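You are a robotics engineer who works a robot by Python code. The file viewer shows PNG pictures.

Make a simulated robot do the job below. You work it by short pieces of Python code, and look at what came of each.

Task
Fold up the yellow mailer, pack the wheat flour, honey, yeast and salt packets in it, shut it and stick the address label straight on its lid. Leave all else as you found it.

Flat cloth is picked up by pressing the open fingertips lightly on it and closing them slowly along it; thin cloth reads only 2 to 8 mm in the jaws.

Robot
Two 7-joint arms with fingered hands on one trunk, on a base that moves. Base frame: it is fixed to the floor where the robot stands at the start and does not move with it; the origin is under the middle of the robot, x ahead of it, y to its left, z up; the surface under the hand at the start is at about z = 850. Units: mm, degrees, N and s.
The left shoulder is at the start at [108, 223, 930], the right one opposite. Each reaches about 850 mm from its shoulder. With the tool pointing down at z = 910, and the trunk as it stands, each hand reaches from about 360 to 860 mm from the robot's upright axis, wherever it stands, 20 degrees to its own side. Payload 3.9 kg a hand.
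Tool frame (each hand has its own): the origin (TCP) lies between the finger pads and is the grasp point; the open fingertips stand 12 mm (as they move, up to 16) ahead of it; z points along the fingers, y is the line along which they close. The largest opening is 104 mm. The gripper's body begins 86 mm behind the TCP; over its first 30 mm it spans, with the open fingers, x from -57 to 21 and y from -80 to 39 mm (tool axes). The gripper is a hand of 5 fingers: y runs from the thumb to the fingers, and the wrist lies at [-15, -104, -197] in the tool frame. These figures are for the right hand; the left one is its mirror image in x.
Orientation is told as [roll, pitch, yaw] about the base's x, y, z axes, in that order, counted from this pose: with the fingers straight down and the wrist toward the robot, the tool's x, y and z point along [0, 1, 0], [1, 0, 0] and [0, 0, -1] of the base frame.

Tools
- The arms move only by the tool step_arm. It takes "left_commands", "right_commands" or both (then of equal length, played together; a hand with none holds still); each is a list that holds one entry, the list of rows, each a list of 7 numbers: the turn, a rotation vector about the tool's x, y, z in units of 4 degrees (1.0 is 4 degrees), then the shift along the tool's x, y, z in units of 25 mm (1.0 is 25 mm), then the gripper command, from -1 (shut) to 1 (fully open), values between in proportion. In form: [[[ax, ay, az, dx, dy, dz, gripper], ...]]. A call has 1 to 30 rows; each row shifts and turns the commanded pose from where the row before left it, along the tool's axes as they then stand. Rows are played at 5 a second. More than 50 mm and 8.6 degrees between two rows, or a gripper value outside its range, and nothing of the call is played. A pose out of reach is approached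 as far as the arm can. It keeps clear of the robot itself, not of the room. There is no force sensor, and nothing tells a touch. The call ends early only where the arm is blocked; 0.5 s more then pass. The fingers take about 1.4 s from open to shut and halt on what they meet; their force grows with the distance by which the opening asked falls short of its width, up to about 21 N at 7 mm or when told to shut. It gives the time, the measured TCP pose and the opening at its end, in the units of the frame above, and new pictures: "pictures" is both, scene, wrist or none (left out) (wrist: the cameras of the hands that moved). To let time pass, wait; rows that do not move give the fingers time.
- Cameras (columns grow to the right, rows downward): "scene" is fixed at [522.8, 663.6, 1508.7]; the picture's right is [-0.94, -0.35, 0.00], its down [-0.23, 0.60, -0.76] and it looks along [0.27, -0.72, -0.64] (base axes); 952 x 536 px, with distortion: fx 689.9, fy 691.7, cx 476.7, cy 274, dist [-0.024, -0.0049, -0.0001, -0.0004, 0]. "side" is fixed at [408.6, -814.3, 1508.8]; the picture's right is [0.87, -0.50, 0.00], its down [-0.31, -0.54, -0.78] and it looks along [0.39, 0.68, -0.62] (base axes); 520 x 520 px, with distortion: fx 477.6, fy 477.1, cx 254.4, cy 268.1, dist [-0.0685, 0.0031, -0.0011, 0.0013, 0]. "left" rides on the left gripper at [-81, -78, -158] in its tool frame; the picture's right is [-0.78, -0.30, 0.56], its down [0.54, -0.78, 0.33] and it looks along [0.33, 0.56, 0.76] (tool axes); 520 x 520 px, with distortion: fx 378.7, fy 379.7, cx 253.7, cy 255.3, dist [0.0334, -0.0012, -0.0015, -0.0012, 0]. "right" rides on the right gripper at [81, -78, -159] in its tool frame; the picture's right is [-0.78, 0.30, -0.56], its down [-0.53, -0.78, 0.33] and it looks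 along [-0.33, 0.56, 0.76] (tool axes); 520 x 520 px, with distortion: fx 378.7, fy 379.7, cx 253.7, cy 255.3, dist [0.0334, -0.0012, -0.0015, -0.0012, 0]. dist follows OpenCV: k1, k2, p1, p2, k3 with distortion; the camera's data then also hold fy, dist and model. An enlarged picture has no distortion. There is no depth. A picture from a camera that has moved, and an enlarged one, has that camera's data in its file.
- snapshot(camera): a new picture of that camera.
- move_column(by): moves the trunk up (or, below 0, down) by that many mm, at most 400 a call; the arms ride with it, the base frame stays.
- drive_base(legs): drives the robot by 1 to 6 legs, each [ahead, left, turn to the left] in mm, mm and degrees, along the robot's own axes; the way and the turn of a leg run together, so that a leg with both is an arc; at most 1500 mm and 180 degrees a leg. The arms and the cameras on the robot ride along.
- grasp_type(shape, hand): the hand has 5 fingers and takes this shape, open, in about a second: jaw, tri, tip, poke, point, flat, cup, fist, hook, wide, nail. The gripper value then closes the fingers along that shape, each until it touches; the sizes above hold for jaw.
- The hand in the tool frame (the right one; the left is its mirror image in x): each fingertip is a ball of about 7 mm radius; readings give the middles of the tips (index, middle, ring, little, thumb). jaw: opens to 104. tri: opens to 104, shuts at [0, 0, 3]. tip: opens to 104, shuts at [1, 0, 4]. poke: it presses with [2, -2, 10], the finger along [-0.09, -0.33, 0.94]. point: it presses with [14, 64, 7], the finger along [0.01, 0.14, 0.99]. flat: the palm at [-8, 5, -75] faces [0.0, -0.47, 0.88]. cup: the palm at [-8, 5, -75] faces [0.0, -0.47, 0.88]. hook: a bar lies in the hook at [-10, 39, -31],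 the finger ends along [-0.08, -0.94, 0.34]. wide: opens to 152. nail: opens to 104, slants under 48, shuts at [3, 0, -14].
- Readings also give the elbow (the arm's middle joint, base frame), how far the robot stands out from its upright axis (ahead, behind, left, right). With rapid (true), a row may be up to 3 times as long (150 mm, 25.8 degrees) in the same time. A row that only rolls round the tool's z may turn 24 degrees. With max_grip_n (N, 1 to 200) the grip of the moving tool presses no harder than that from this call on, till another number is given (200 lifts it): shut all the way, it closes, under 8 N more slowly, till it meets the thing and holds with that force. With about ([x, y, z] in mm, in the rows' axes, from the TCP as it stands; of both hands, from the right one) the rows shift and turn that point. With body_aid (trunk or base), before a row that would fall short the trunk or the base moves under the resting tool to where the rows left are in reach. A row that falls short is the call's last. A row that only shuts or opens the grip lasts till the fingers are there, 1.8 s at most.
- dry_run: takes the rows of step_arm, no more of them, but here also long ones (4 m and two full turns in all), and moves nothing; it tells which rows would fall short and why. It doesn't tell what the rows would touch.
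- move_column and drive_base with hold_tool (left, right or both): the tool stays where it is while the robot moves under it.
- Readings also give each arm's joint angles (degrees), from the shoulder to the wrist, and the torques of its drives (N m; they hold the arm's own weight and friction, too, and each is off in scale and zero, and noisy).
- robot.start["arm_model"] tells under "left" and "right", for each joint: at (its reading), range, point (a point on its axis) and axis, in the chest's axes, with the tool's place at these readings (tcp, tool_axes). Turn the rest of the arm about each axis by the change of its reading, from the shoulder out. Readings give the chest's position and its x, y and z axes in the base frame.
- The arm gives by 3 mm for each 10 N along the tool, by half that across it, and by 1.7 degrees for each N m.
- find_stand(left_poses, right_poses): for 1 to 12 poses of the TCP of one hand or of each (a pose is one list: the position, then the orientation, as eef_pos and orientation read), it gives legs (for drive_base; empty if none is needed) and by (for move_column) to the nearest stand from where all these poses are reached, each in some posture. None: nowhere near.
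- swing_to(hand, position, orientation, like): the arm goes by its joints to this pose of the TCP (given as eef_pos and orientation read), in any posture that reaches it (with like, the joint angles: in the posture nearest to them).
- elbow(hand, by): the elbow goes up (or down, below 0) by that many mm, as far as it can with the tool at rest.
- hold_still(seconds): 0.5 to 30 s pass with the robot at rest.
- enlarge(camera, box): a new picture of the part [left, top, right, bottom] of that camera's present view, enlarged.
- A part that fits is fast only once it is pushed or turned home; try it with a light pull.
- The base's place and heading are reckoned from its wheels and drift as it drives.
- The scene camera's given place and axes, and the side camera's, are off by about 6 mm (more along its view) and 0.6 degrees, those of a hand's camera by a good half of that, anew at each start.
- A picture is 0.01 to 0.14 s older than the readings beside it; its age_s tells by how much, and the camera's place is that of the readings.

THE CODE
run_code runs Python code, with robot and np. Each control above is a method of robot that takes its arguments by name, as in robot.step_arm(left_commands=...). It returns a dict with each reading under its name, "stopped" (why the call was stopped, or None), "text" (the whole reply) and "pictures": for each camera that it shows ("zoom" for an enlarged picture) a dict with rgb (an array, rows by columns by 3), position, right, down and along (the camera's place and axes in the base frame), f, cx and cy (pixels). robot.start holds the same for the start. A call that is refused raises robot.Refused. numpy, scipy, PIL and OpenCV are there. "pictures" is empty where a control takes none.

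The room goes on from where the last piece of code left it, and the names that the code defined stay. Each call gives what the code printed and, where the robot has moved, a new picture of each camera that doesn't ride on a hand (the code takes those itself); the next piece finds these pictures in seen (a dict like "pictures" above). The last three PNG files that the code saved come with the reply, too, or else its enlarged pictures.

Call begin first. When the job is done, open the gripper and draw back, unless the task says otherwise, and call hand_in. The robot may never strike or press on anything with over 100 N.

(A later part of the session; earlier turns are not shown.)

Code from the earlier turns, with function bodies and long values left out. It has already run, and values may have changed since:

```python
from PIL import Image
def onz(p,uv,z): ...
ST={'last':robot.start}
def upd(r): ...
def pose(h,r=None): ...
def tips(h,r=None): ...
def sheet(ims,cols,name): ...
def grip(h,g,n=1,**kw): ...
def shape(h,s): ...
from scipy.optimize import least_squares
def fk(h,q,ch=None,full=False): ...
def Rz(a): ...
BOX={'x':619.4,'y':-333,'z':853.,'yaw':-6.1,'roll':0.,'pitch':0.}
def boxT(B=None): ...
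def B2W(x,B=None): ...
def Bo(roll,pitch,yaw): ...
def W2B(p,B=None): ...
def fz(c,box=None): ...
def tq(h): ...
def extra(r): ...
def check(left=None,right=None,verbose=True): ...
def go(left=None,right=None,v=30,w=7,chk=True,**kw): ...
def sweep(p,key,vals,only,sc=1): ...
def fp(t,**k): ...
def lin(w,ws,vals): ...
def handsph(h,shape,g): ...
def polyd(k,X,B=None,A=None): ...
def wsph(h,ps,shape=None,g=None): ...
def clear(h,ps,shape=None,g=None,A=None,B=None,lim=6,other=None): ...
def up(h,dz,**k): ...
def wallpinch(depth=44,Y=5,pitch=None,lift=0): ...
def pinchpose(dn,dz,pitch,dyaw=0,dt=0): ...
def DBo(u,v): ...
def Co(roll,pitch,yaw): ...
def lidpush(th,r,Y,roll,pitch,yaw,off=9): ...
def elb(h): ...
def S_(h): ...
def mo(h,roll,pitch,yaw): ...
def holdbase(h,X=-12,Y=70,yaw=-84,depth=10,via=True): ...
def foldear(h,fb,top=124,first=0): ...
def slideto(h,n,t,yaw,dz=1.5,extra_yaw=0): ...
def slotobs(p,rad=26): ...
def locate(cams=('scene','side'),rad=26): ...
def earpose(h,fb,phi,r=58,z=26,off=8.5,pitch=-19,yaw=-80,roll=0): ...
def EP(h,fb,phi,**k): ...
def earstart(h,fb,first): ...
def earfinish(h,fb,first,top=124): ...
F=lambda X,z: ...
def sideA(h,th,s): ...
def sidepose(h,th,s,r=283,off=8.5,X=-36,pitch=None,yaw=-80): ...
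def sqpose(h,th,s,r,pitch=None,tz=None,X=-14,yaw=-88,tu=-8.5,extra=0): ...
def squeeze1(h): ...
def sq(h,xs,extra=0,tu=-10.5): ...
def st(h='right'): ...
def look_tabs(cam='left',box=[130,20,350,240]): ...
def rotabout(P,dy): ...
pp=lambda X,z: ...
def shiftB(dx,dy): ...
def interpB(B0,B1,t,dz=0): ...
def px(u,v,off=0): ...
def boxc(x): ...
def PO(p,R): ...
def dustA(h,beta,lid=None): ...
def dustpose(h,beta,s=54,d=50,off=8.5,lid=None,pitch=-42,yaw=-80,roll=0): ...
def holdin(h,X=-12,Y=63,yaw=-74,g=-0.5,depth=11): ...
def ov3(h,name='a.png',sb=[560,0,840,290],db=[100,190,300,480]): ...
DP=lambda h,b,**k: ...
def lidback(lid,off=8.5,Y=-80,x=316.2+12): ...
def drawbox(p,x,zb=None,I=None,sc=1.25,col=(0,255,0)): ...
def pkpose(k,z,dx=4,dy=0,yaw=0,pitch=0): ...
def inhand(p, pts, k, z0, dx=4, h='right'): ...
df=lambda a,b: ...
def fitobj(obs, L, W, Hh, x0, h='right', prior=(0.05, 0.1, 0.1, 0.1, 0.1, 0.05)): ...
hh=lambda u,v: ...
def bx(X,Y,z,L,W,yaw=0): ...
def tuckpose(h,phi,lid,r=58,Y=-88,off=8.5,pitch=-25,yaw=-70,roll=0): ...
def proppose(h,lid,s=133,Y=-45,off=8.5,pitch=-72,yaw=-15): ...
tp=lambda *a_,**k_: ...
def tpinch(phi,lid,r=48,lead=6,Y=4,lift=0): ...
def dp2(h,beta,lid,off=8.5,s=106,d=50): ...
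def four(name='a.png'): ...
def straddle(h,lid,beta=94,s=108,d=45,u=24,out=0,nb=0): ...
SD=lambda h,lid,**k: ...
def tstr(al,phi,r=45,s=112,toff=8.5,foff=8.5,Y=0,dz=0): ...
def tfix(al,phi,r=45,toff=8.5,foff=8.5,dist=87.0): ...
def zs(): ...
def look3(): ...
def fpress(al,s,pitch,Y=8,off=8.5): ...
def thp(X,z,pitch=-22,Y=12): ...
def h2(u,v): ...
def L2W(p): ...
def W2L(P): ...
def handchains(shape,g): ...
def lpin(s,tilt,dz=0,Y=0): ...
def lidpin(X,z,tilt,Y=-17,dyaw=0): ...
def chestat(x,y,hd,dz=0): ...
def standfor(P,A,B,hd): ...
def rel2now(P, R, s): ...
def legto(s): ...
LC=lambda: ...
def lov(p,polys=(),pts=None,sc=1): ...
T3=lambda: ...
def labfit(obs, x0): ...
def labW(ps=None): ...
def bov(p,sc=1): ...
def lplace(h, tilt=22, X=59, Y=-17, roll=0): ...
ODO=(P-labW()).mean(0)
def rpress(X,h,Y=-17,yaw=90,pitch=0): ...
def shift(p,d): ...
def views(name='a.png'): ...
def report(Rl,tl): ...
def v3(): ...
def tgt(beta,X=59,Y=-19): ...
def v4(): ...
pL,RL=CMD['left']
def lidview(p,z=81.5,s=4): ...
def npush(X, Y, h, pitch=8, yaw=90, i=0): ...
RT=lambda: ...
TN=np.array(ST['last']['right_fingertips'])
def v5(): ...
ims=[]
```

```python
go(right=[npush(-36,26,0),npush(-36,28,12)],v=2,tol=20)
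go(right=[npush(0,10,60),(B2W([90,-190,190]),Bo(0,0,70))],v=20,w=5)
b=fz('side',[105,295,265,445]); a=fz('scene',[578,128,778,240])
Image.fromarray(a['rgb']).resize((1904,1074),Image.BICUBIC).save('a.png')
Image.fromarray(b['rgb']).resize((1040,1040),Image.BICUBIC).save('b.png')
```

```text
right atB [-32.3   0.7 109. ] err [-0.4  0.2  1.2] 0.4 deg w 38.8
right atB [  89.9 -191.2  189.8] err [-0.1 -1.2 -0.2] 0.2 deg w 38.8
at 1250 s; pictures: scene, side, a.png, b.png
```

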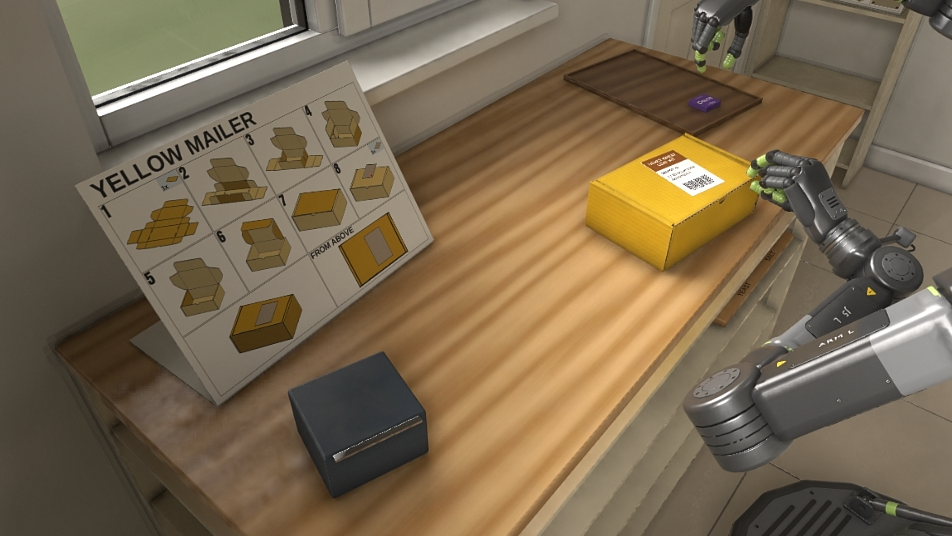

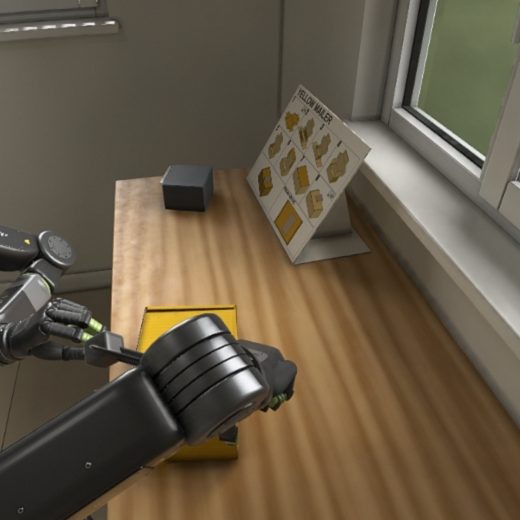

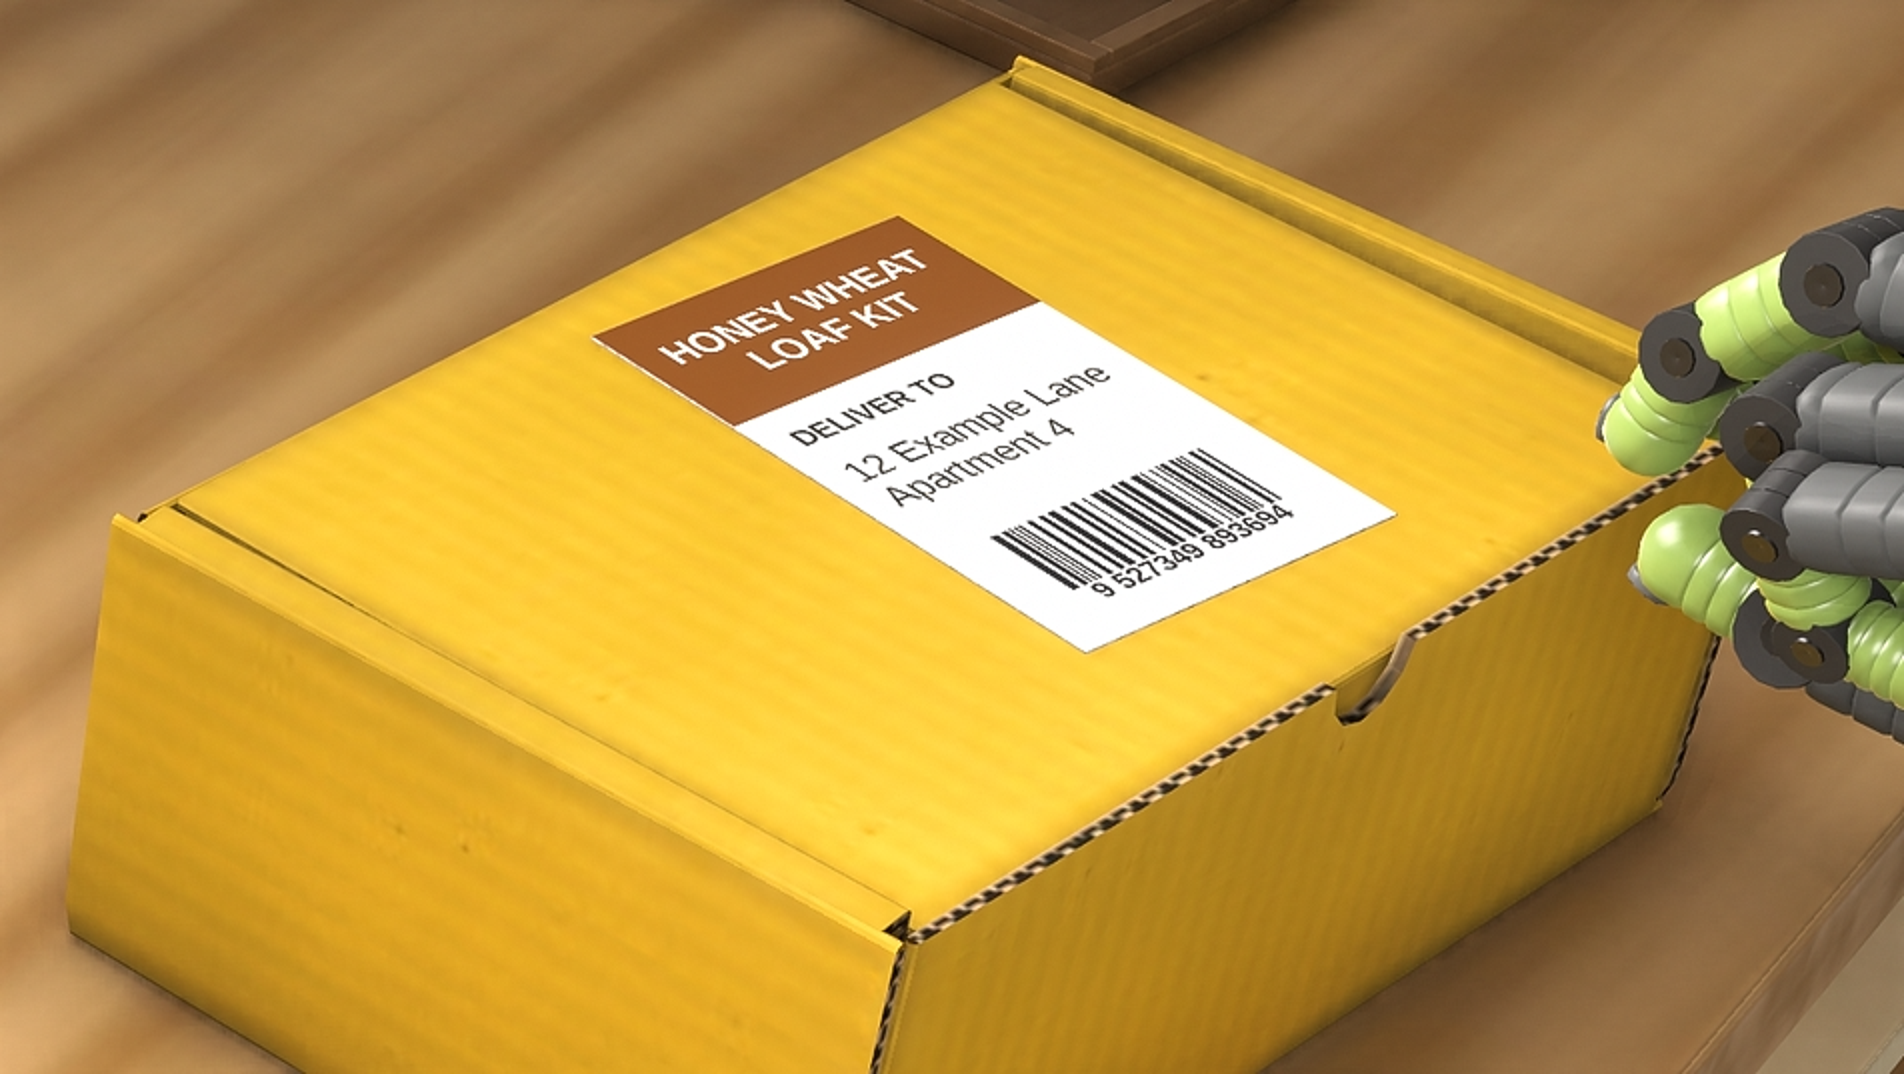

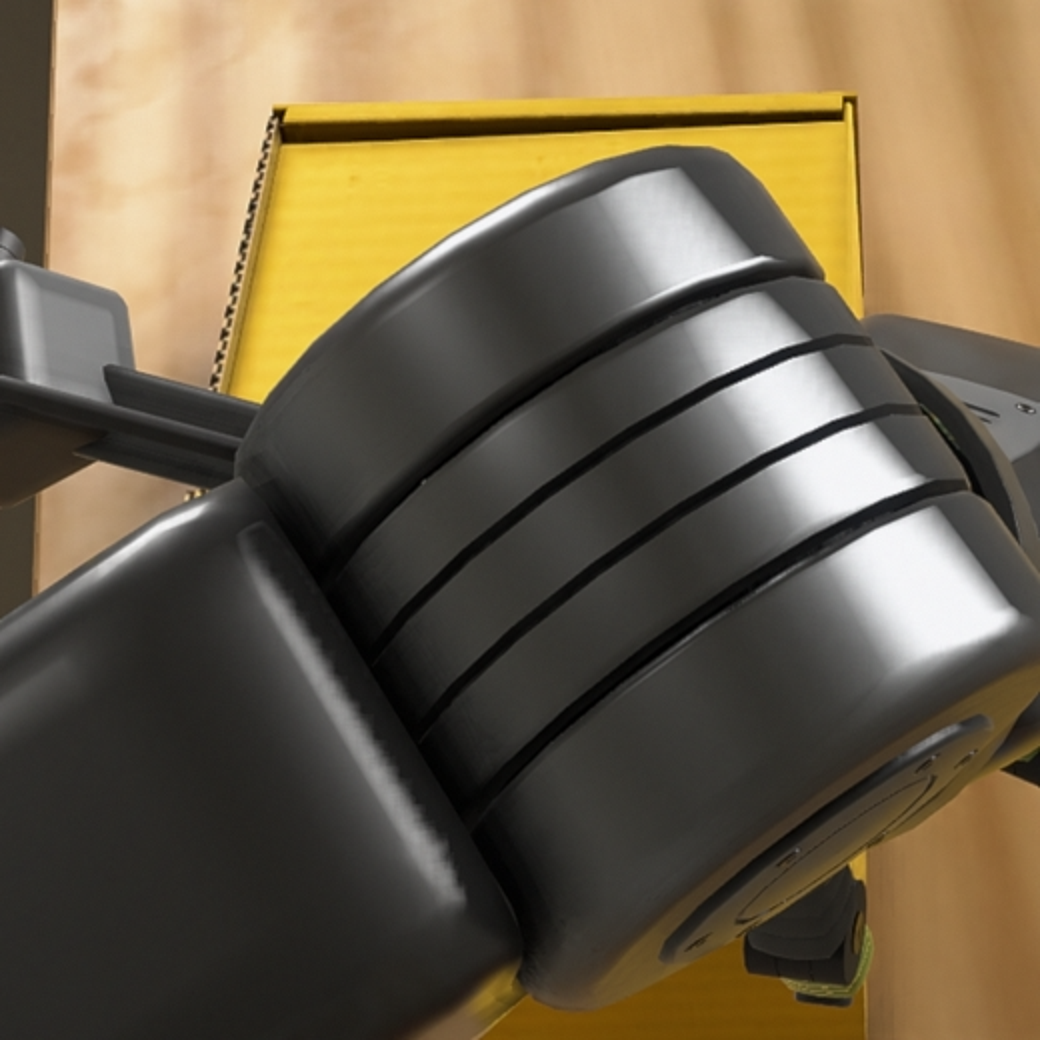

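```python
def boxfrom(a,BL,FL,BR):
    Q=np.array([onz(a,h2(*u),BOX['z']+82.6) for u in (BL,FL,BR)]); M=np.array([[80.2,123.7],[-80.2,123.7],[80.2,-123.7]])
    s=least_squares(lambda x:((M@Rz(x[2])[:2,:2].T+x[:2])-Q[:,:2]).ravel(),[BOX['x'],BOX['y'],BOX['yaw']]); print(s.x.round(2),s.fun.round(1)); return s.x
x=boxfrom(a,(114,513),(899,941),(1018,56)); BOX['x'],BOX['y'],BOX['yaw']=x
def onlid(a,uv,dz=0.6):
    z=81.
    for _ in range(4): q=W2B(onz(a,uv,BOX['z']+z)); z=82-(79.5-q[0])*0.022+dz
    return q
Q=np.array([onlid(a,h2(*u)) for u in [(1087,652),(1397,514),(898,215),(595,335)]]); print(Q.round(1),Q.mean(0))
for i,j in [(0,1),(3,2)]: e=Q[i]-Q[j]; print('skew',np.degrees(np.arctan2(-e[0],e[1])).round(2),np.linalg.norm(e).round(1))
for i,j in [(3,0),(2,1)]: e=Q[i]-Q[j]; print('skew',np.degrees(np.arctan2(e[1],e[0])).round(2),np.linalg.norm(e).round(1))
O2=ODO*[1,1,0]
def lstop(Y,z=58,X=45): return B2W([X,Y,z])-O2,Bo(0,0,0)
for Y in (150,142,138): ps=lstop(Y); print(Y,clear('left',(ps[0]+O2,ps[1]),'jaw',-0.9,lim=10))
way=[(B2W([-60,-20,165]),RL),(B2W([40,90,190]),Bo(0,-60,-5)),(B2W([70,170,180]),Bo(0,-20,0)),(B2W([45,175,130]),Bo(0,0,0)),lstop(165)]
print(check(left=way))
```

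```text
[ 562.2 -335.4  -28.2] [-0.2 -0.   0.1  0.5  0.1 -0.5]
[[-48.   30.5  79.8]
 [-56.  -44.7  79.6]
 [ 58.1 -58.6  82.1]
 [ 66.   16.2  82.3]] [  5.  -14.2  81. ]
skew -6.12 75.6
skew -6.08 75.2
skew -7.17 114.9
skew -6.97 115.0
150 []
142 ['index2-bearL(out) 7', 'index3-bearL(out) 7', 'index1-sideL(out) 9', 'index2-sideL(out) 5', 'index3-sideL(out) 5', 'thumb2-sideL(out) 10', 'index1-spineL(out) 9', 'index2-spineL(in) 6']
138 ['index1-bearL(out) 9', 'index2-bearL(out) 3', 'index3-bearL(out) 3', 'thumb2-bearL(out) 8', 'thumb3-bearL(out) 8', 'index1-sideL(out) 6', 'index2-sideL(out) 1', 'index3-sideL(out) 1', 'thumb2-sideL(out) 6', 'thumb3-sideL(out) 7', 'index1-spineL(out) 6', 'index2-spineL(in) 2', 'index3-spineL(in) 8', 'thumb2-spineL(out) 7', 'thumb3-spineL(in) 9', 'index2-innerL(in) 7', 'index3-innerL(in) 8']
True
at 1250 s; pictures: scene, side
```

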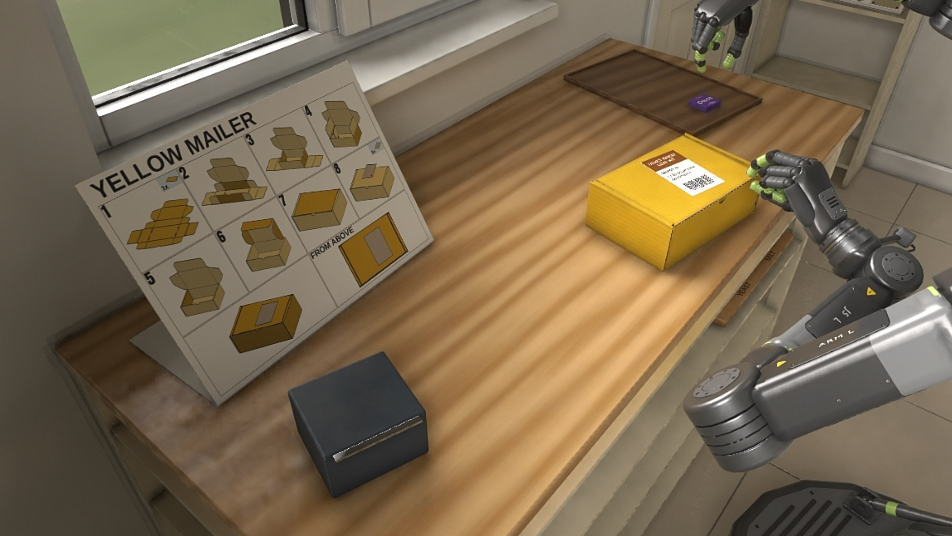

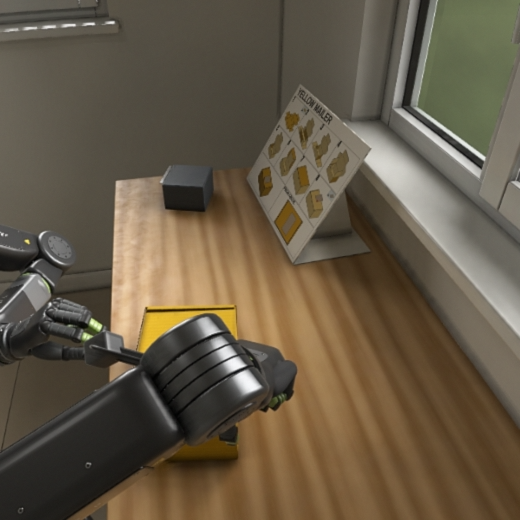

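```python
go(left=way[:3],v=20,w=6)
shape('left','jaw'); grip('left',-0.9)
go(left=[way[3],lstop(165)],v=15,w=5); go(left=lstop(138.5),v=3,tol=20)
shape('right','nail'); grip('right',-0.3); TN=np.array(ST['last']['right_fingertips']); print(TN[[0,4]])
def tpush(X,Y,h,pitch=-6,yaw=90): return npush(X,Y,h,pitch,yaw,4)
for Y in (-72,-50): ps=tpush(44,Y,0); print(clear('right',(ps[0]+O2,ps[1]),'nail',-0.3,lim=12,other=wsph('left',(pose('left')[0]+O2,pose('left')[1]))))
print(check(right=[tpush(60,-110,50),tpush(44,-72,10),tpush(44,-50,-3)]))
```

```text
left atB [ 71.6 168.7 181.4] err [ 1.6 -1.3  1.4] 0.2 deg w 8.4
left atB [ 49.8 157.6  59.3] err [2.1 0.4 1.3] 0.3 deg w 3.0
left atB [ 48.7 131.   58.7] err [1.1 0.3 0.7] 0.2 deg w 3.0
[[  1.5  24.9 -14.1]
 [  1.8 -27.4 -15.1]]
['index2-lid(out) 12', 'index3-lid(out) 5', 'thumb2-lid(out) 2', 'thumb3-lid(out) 1']
['index2-lid(out) 12', 'index3-lid(out) 5', 'thumb2-lid(out) 2', 'thumb3-lid(out) 1']
True
at 1264 s; pictures: scene, side
```

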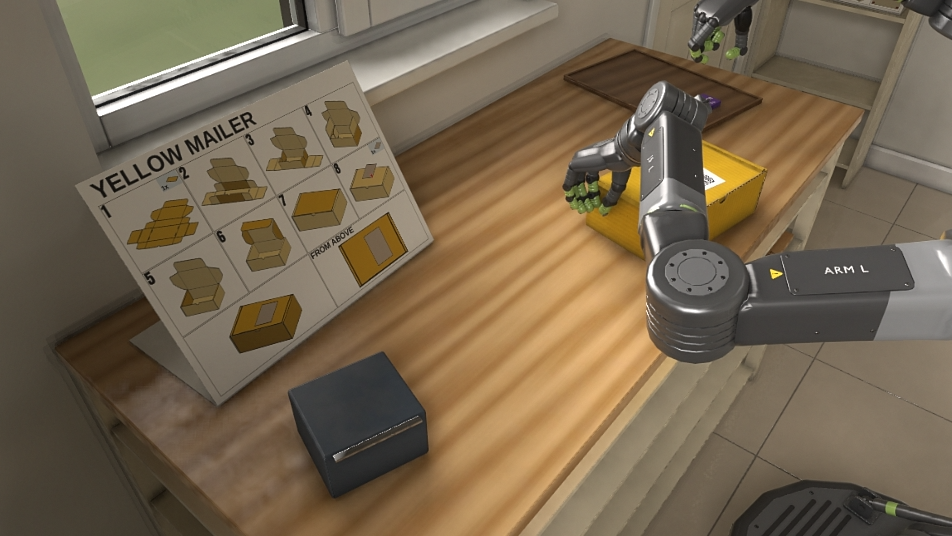

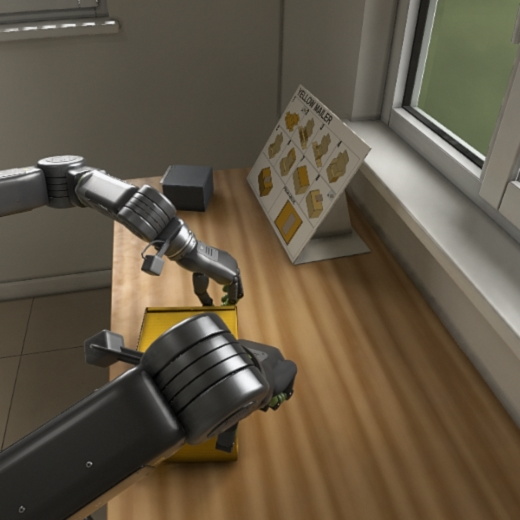

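```python
go(right=[tpush(60,-110,50,-5.5),tpush(44,-72,8,-5.5)],v=15,w=5); print(RT(),tq('right'))
for h_ in (3,1,-0.5,-2):
    go(right=tpush(44,-72,h_,-5.5),v=1.2,tol=20); print(h_,RT()[::-1].round(1).tolist(),tq('right'))
def v6(name='a.png'):
    d=fz('right',[60,160,400,500]); c=fz('left'); e=fz('right',[180,310,290,420]); b=fz('side',[105,295,265,465])
    sheet([Image.fromarray(x['rgb']) for x in (d,e,c,b)],2,name); return c,d
c,d=v6()
```

```text
right atB [ 47.9 -49.1  84.1] err [-0.5 -1.4 -0.8] 0.5 deg w 35.5
[[ 43.9 -21.1 100.3]
 [ 43.1 -72.6  97.2]] [20.4 -0.8  5.1  0.4  0.5  0.3 -0.1]
right atB [ 46.7 -48.7  80.2] err [-1.7 -1.   0.3] 0.5 deg w 35.5
3 [[41.8, -72.2, 93.3], [42.7, -20.7, 96.4]] [19.4  0.1  4.7  0.5  0.5  0.3 -0. ]
right atB [ 47.8 -49.9  77.3] err [-0.7 -2.1 -0.6] 0.5 deg w 35.5
1 [[42.9, -73.4, 90.4], [43.7, -21.8, 93.5]] [19.4  0.3  4.8  0.7  0.4  0.5 -0. ]
right atB [ 47.6 -50.1  77.8] err [-0.9 -2.4  1.4] 0.5 deg w 35.5
-0.5 [[42.6, -73.6, 90.9], [43.5, -22.1, 94.0]] [19.2  0.1  4.5  0.7  0.3  0.3 -0. ]
right atB [ 47.6 -50.   77.3] err [-0.8 -2.3  2.4] 0.6 deg w 36.5
-2 [[42.5, -73.3, 90.8], [43.6, -22.0, 93.5]] [18.3  0.1  3.7  0.1  0.2  0.1 -0.1]
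at 1272 s; pictures: scene, side, a.png
```

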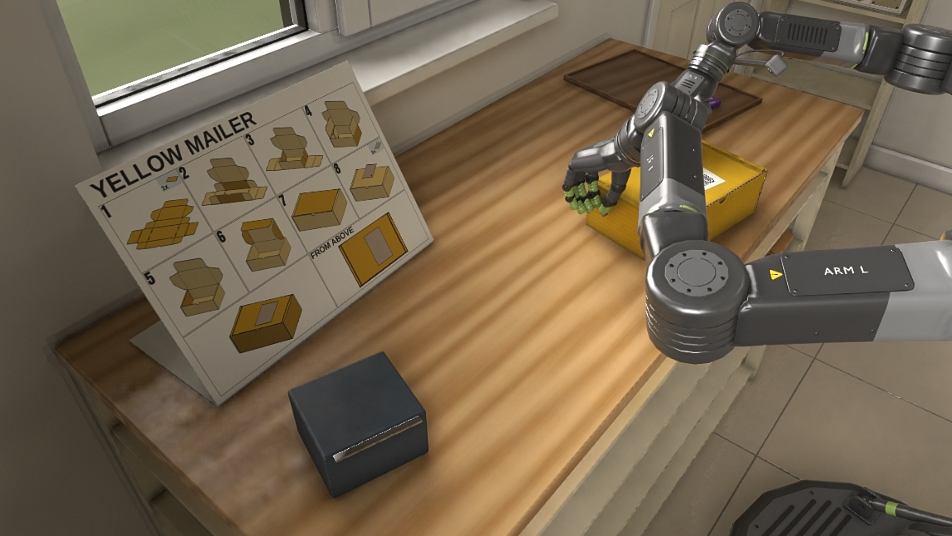

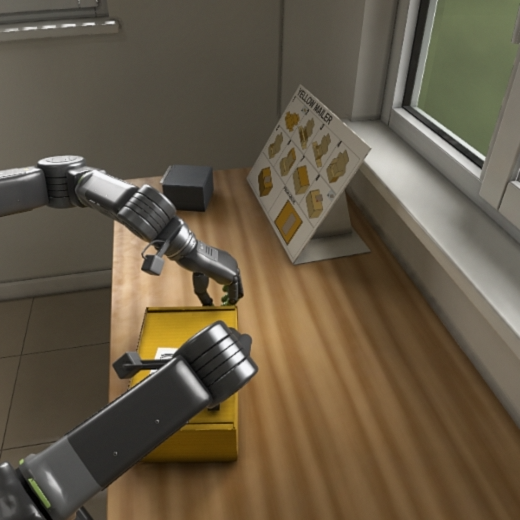

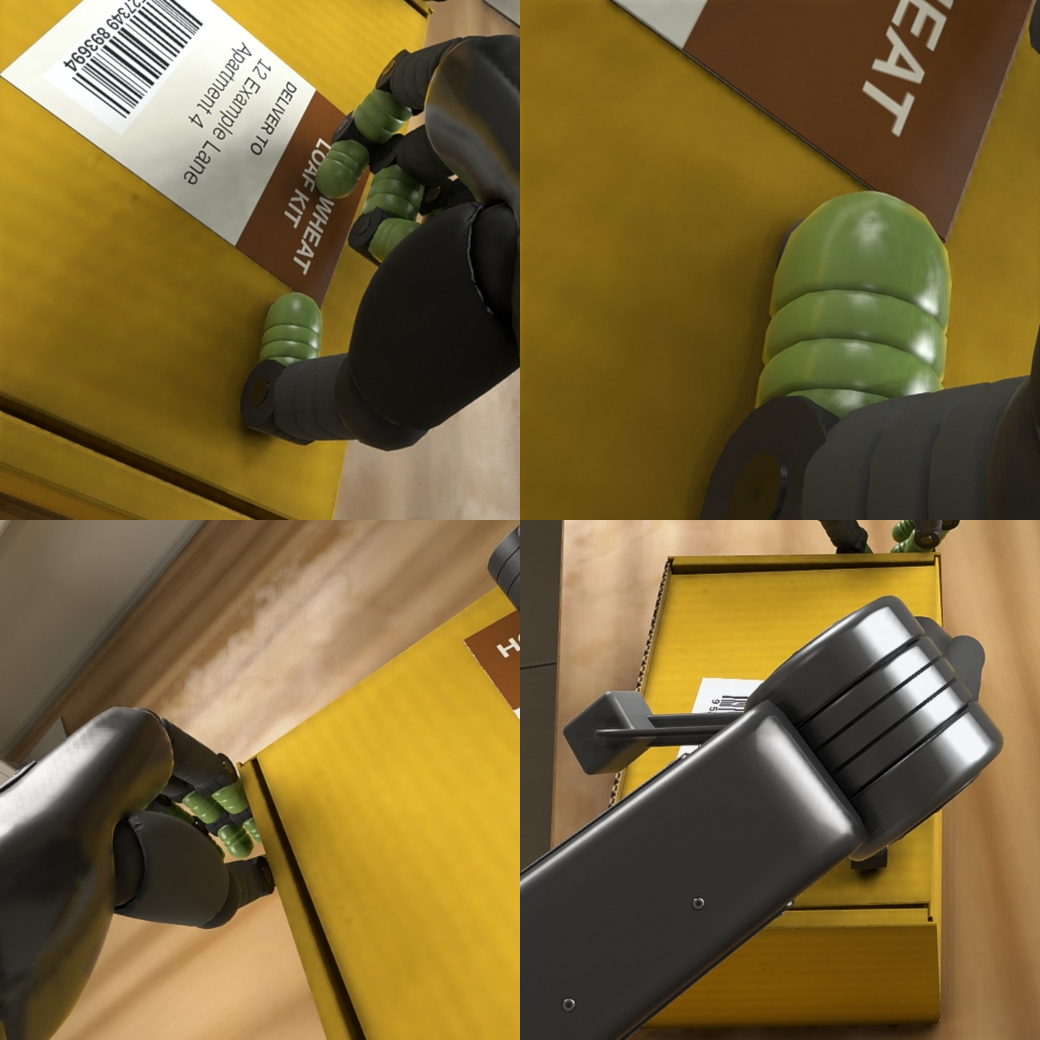

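```python
def Jp(h,P):
    q=np.array(ST['last'][h+'_joint angles'],float); p0,R0_=fk(h,q); loc=R0_.T@(P-p0); J=[]
    for i in range(7):
        dq=q.copy(); dq[i]+=0.1; p1,R1=fk(h,dq); J.append((p1+R1@loc-P)/np.radians(0.1)/1000)
    return np.array(J)
def force(h,t0,i=4):
    J=Jp(h,tips(h)[i]); w=np.array([.5,.7,1,1,2,2,2]); F=np.linalg.lstsq(J*w[:,None],(np.array(tq(h))-t0)*w,rcond=None)[0]; return (boxT()[0].T@F).round(1)
t0R=np.array([19.4,0.2,4.75,0.6,0.45,0.4,0.]); t0L=np.array(tq('left'))
ims=[]
for Y in (-64,-59,-55,-52):
    go(right=tpush(44,Y,-2.2,-5.5),v=1,tol=20); print(Y,RT()[::-1].round(1).tolist(),'F',force('right',t0R),force('left',t0L,0))
    ims.append(Image.fromarray(fz('right',[130,250,330,450])['rgb']))
sheet(ims,2,'a.png')
```

```text
right atB [ 48.4 -42.6  77.3] err [-0.  -2.9  2.6] 0.8 deg w 35.9
-64 [[43.2, -66.2, 89.8], [44.4, -14.5, 93.4]] F [ 1.3  4.1 -5.7] [ 0.  -0.3 -0.1]
right atB [ 49.4 -37.7  77.5] err [ 1.  -2.9  2.8] 0.8 deg w 35.6
-59 [[44.4, -59.2, 91.9], [45.3, -9.5, 93.6]] F [ 0.6  2.9 -5. ] [ 0.5 -0.  -0.1]
right atB [ 48.6 -33.8  76.6] err [ 0.1 -3.1  1.9] 0.8 deg w 35.5
-55 [[45.0, -56.6, 90.5], [44.5, -5.7, 92.7]] F [ 0.3  2.6 -5.5] [0.1 0.  0.4]
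right atB [ 49.3 -30.9  78. ] err [ 0.9 -3.2  3.3] 0.8 deg w 35.9
-52 [[44.8, -54.9, 90.9], [45.2, -2.8, 94.1]] F [ 0.   3.2 -6.9] [ 0.9 -0.7 -1. ]
at 1278 s; pictures: scene, side, a.png
```

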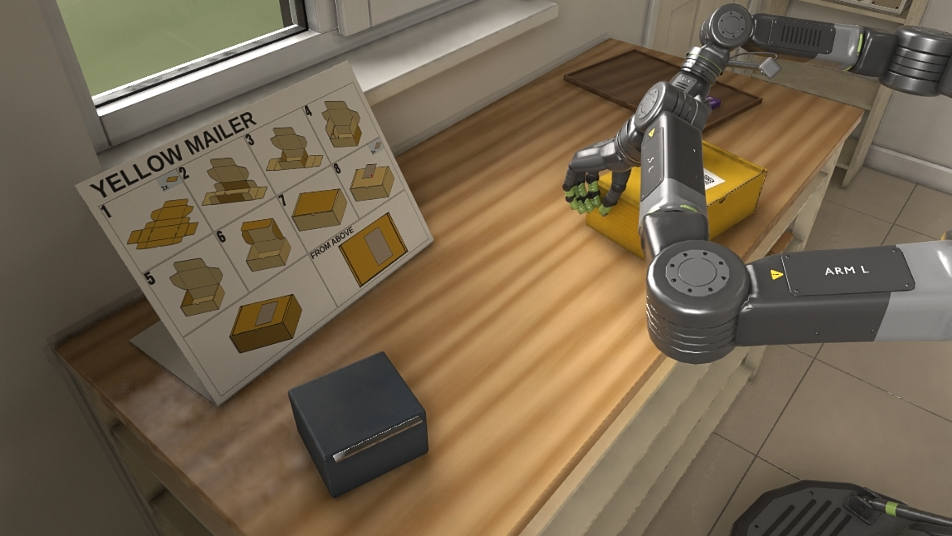

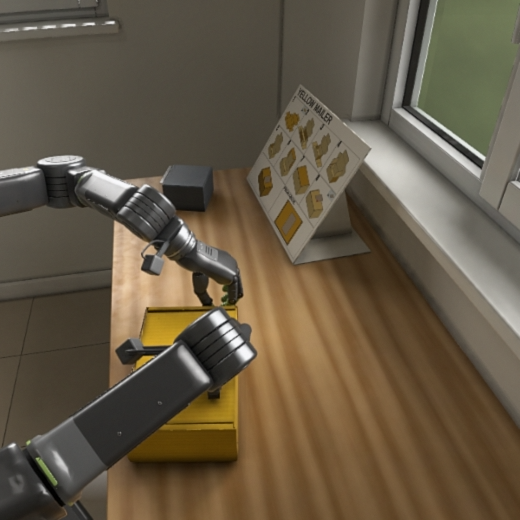

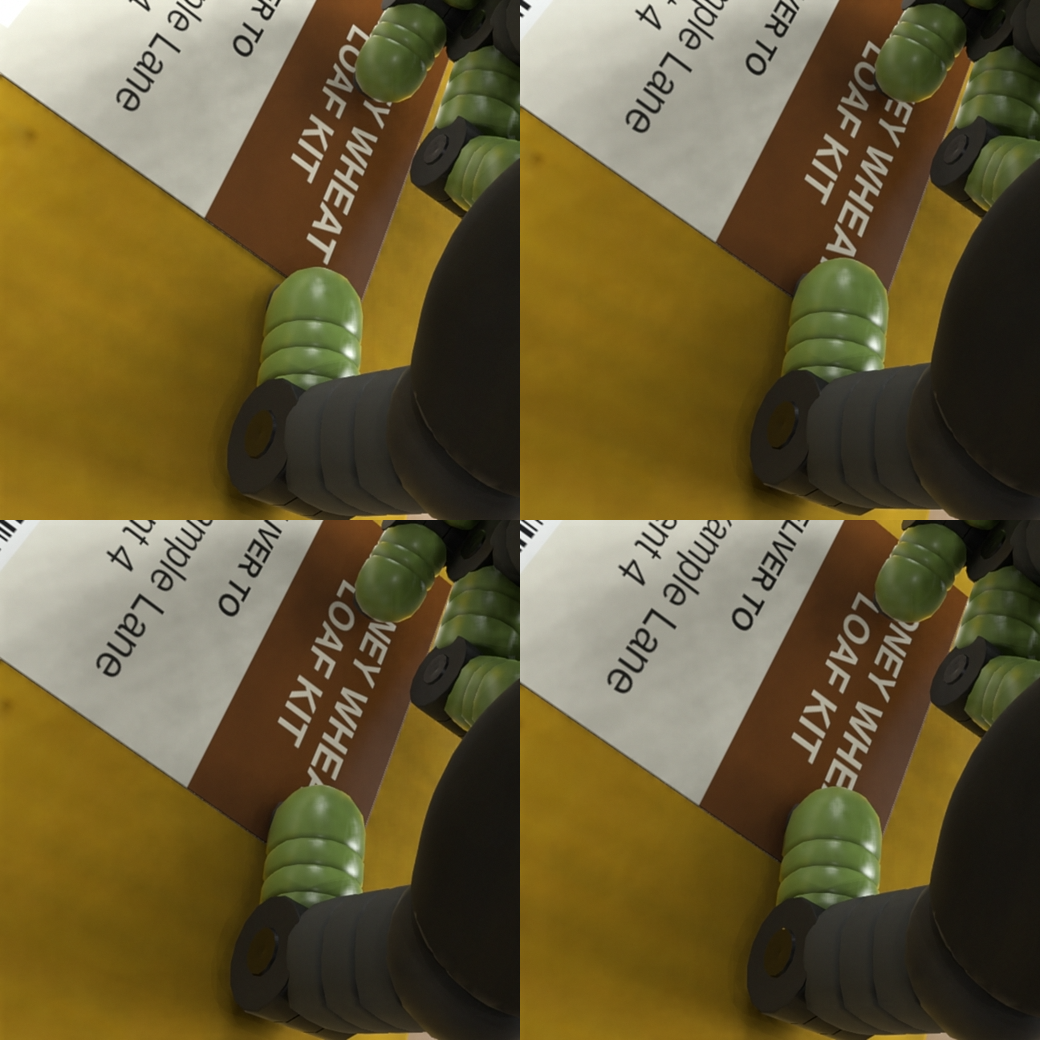

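```python
go(right=[tpush(44,-52,8,-5.5),tpush(44,-70,32,-8)],v=6,tol=20)
shape('right','tip'); grip('right',-0.3); TN=np.array(ST['last']['right_fingertips']); print(TN[[0,4]])
go(right=tpush(44,-68,5,-8),v=5); t0R=np.array(tq('right'))
for h_ in (1,-1,-2.5):
    go(right=tpush(44,-68,h_,-8),v=1.2,tol=20); print(h_,RT()[::-1].round(1).tolist(),force('right',t0R))
ims=[]
for Y in (-58,-53,-49,-46):
    go(right=tpush(44,Y,-2.5,-8),v=1,tol=20); print(Y,RT()[::-1].round(1).tolist(),'F',force('right',t0R),force('left',t0L,0))
    ims.append(Image.fromarray(fz('right',[130,250,330,450])['rgb']))
sheet(ims,2,'a.png')
```

```text
right atB [ 47.9 -47.2 112.1] err [-0.5 -2.   1.9] 0.2 deg w 36.2
[[ -0.4  24.5   4.4]
 [  0.1 -27.7   3.2]]
right atB [ 46.7 -48.3 101.6] err [-0.  -2.8  0.3] 0.2 deg w 35.5
right atB [ 45.1 -46.6  97.5] err [-1.6 -1.2  0.2] 0.2 deg w 35.5
1 [[42.4, -69.2, 90.6], [42.9, -17.3, 96.5]] [-0.1  0.1 -1.6]
right atB [ 45.4 -46.7  97.3] err [-1.3 -1.3  2. ] 0.3 deg w 35.8
-1 [[42.6, -69.3, 90.4], [43.2, -17.4, 96.2]] [ 0.1  1.  -4.5]
right atB [ 45.2 -47.   97.1] err [-1.5 -1.6  3.3] 0.5 deg w 35.8
-2.5 [[43.6, -67.6, 90.4], [43.0, -17.7, 95.9]] [-0.1  1.5 -5.9]
right atB [ 46.8 -38.1  97.5] err [ 0.1 -2.7  3.7] 0.6 deg w 35.0
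-58 [[44.0, -59.5, 90.8], [44.7, -8.8, 96.3]] F [ 0.4  3.3 -6.1] [-1.1  0.6  0.8]
right atB [ 46.6 -31.3  95.7] err [-0.1 -0.8  1.9] 0.5 deg w 34.8
-53 [[44.5, -47.0, 91.5], [44.5, -2.0, 94.5]] F [-0.   0.9 -3.7] [-0.1 -0.4 -0.7]
right atB [ 45.5 -26.4  98.1] err [-1.2  0.   4.3] 0.3 deg w 36.7
-49 [[43.0, -47.6, 91.6], [43.3, 2.9, 97.0]] F [-0.  -1.1 -4.5] [ 0.5  0.3 -0. ]
right atB [ 45.7 -25.1  97.8] err [-1.  -1.6  4. ] 0.4 deg w 37.8
-46 [[42.3, -48.0, 91.0], [43.5, 4.2, 96.7]] F [-0.3  0.2 -6.1] [-0.9  0.6  1.1]
at 1292 s; pictures: scene, side, a.png
```

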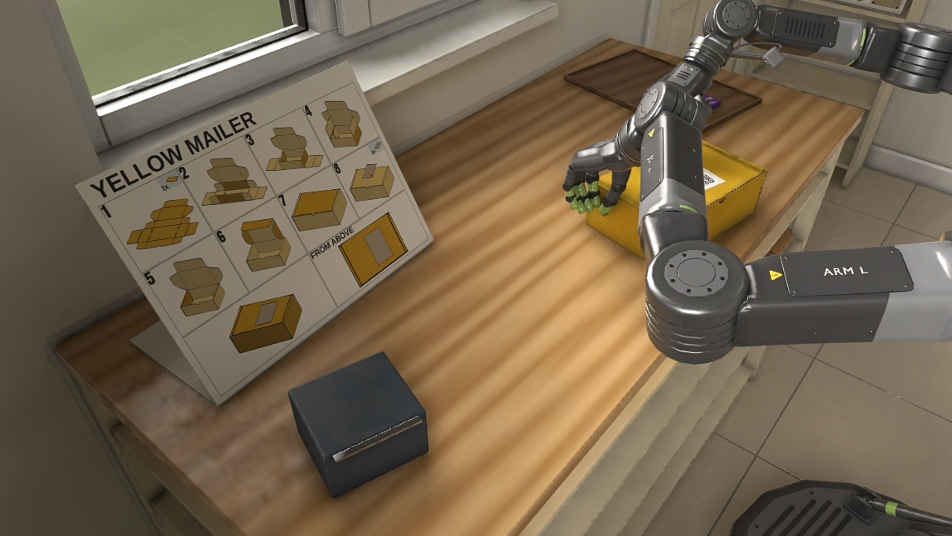

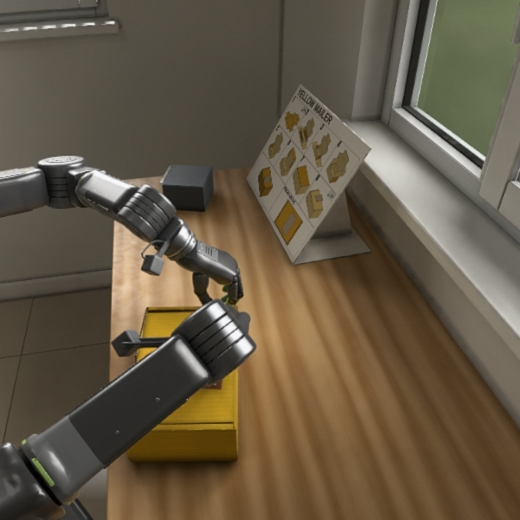

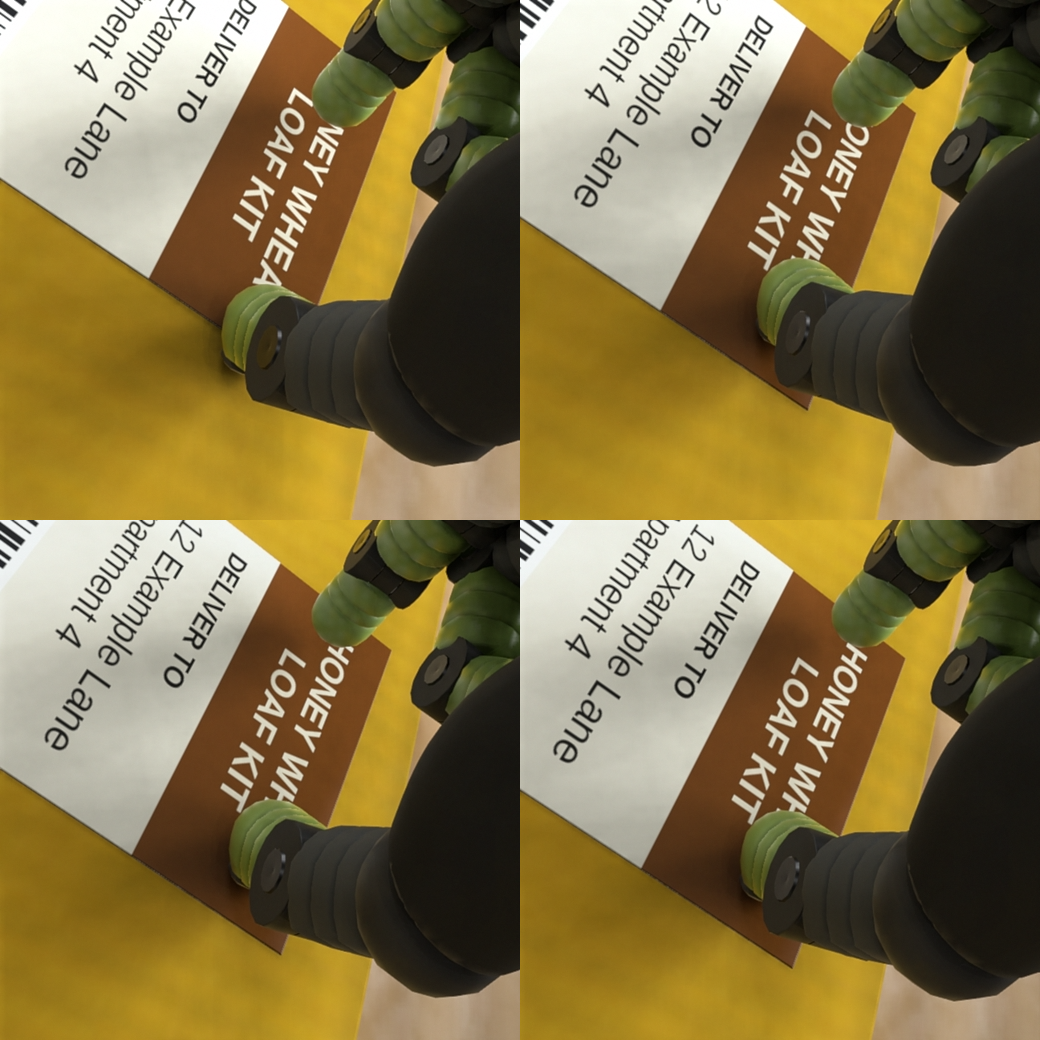

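```python
go(right=[tpush(44,-46,8,-8),tpush(44,-80,30,-2)],v=6,tol=20)
shape('right','poke'); TN=np.array(ST['last']['right_fingertips']); print(TN[[0,4]])
def ppush(X,Y,h,pitch=8): return npush(X,Y,h,pitch,90,0)
ps=ppush(44,-70,0); print(clear('right',(ps[0]+O2,ps[1]),'poke',1,lim=15,other=wsph('left',(pose('left')[0]+O2,pose('left')[1]))))
go(right=[ppush(44,-72,20),ppush(44,-70,5)],v=6,w=3); t0R=np.array(tq('right'))
for h_ in (1,-1,-3):
    go(right=ppush(44,-70,h_),v=1.2,tol=20); print(h_,RT()[0].round(1).tolist(),force('right',t0R,0))
ims=[]
for Y in (-63,-60,-57,-54):
    go(right=ppush(44,Y,-3),v=1,tol=20); F=force('right',t0R,0); print(Y,RT()[0].round(1).tolist(),'F',F,force('left',t0L,0))
    ims.append(Image.fromarray(fz('right',[150,220,350,420])['rgb']))
    if abs(F[1])>12: break
sheet(ims,2,'a.png')
```

```text
right atB [ 46.5 -57.9 125.1] err [-0.2 -1.   1.6] 0.2 deg w 37.0
[[ -0.1  11.9   5.7]
 [ 36.5  39.7 -31.2]]
['index3-lid(out) 4']
right atB [ 46.3 -87.  103.5] err [-0.2 -1.5  1.9] 0.2 deg w 0.0
right atB [ 45.6 -84.7  99.7] err [-0.9  0.7  2.1] 0.1 deg w 0.0
1 [39.8, -92.3, 103.4] [ 0.3 -0.3 -0.2]
right atB [ 46.2 -86.5  96.6] err [-0.3 -1.   1. ] 0.2 deg w 0.0
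-1 [40.4, -94.0, 100.3] [ 0.3 -0.2  0.3]
right atB [ 46.1 -86.1  93.8] err [-0.4 -0.6  0.2] 0.1 deg w 0.0
-3 [40.3, -93.6, 97.5] [ 0.4 -0.1  0.2]
right atB [ 46.5 -79.8  94.3] err [-0.  -1.4  0.7] 0.1 deg w 0.0
-63 [40.7, -87.4, 98.0] F [ 0.4  0.  -0.3] [-0.8  0.6  0.5]
right atB [ 46.2 -75.7  95.1] err [-0.3 -0.3  1.5] 0.2 deg w 0.0
-60 [40.4, -83.2, 98.8] F [ 0.2 -0.2 -0.1] [-0.8  0.6  0.4]
right atB [ 47.5 -72.7  93.2] err [ 0.9 -0.3 -0.4] 0.1 deg w 0.0
-57 [41.6, -80.3, 96.9] F [-0.  -0.6  0.3] [ 0.2 -0.3 -0.6]
right atB [ 46.5 -69.5  94.5] err [-0.  -0.1  0.9] 0.2 deg w 0.0
-54 [40.7, -77.0, 98.2] F [ 0.1 -0.5 -0. ] [-0.2  0.1  0.7]
at 1306 s; pictures: scene, side, a.png
```

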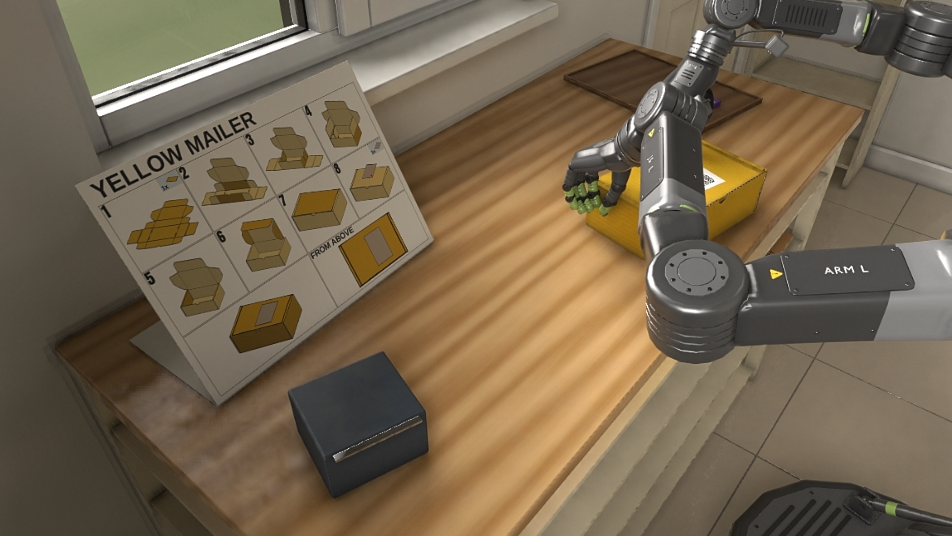

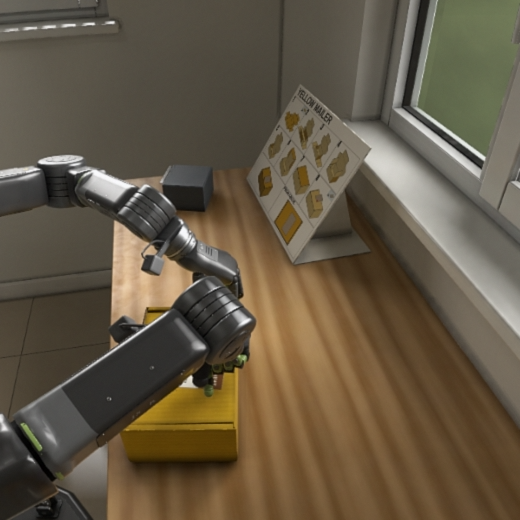

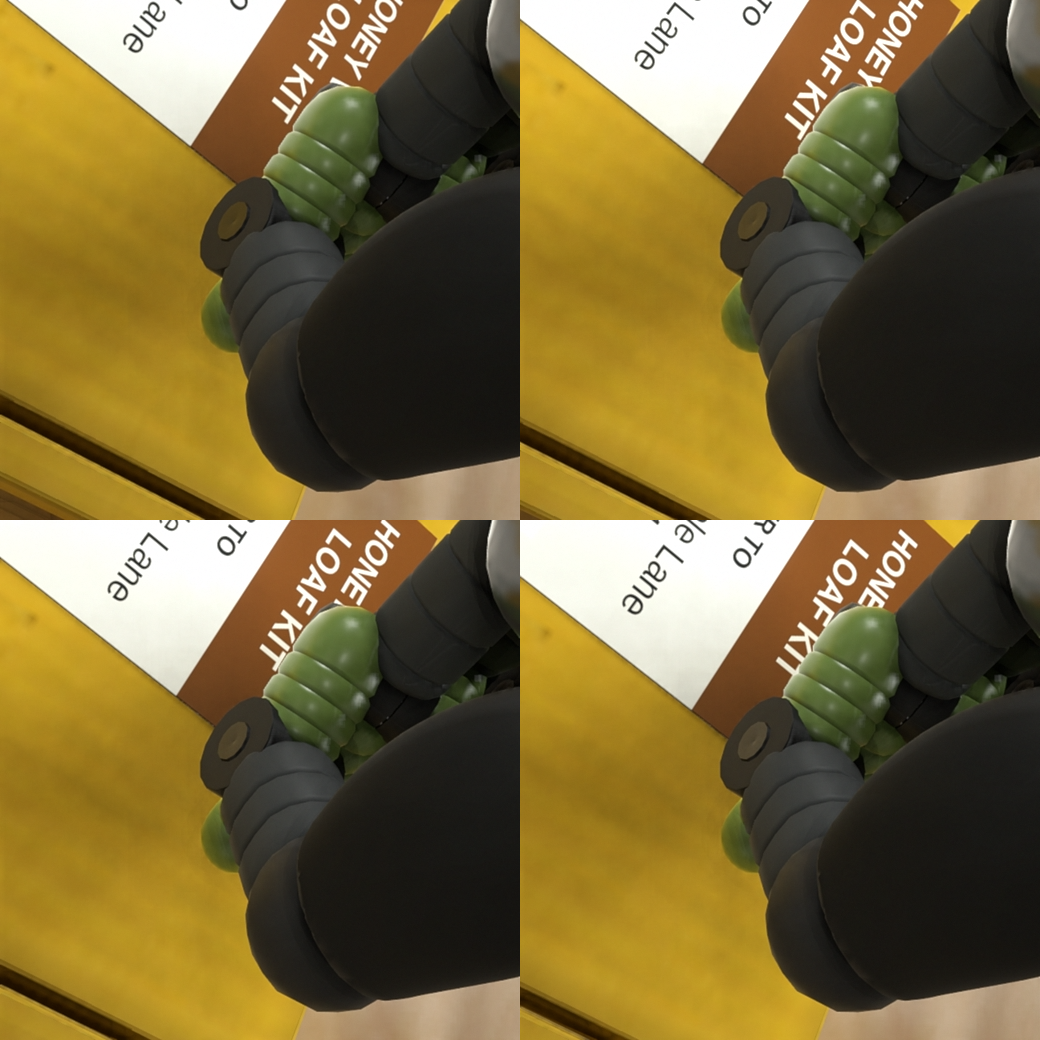

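```python
print(ST['last']['right_fingertips'])
up('right',30,v=10)
shape('right','jaw'); upd(robot.hold_still(seconds=1)); print(ST['last']['right_fingertips'])
shape('right','poke'); upd(robot.hold_still(seconds=2)); print(ST['last']['right_fingertips'])
grip('right',1,n=3); print(ST['last']['right_fingertips'])
c=fz('left'); d=fz('right'); sheet([Image.fromarray(x['rgb']) for x in (c,d)],2,'a.png')
```

```text
[[3.2, -12.4, -2.0], [-9.3, -4.3, -47.0], [-24.8, -6.9, -55.5], [-37.8, -7.5, -62.2], [15.0, 8.5, -37.9]]
right atB [ 47.  -70.4 123.3] err [ 0.5 -0.9 -0.3] 0.1 deg w 0.0
[[6.0, 59.4, 3.4], [-11.0, 58.4, 4.1], [-28.5, 60.0, -0.6], [-42.9, 56.0, -17.6], [0.4, -60.0, 0.5]]
[[2.1, -1.3, 2.4], [-8.9, -3.4, -47.4], [-24.7, -6.6, -54.9], [-37.5, -8.4, -61.7], [5.9, -3.5, -41.2]]
[[2.1, -1.3, 2.4], [-8.9, -3.4, -47.4], [-24.7, -6.6, -54.9], [-37.5, -8.4, -61.7], [5.9, -3.5, -41.2]]
at 1313 s; pictures: scene, side, a.png
```

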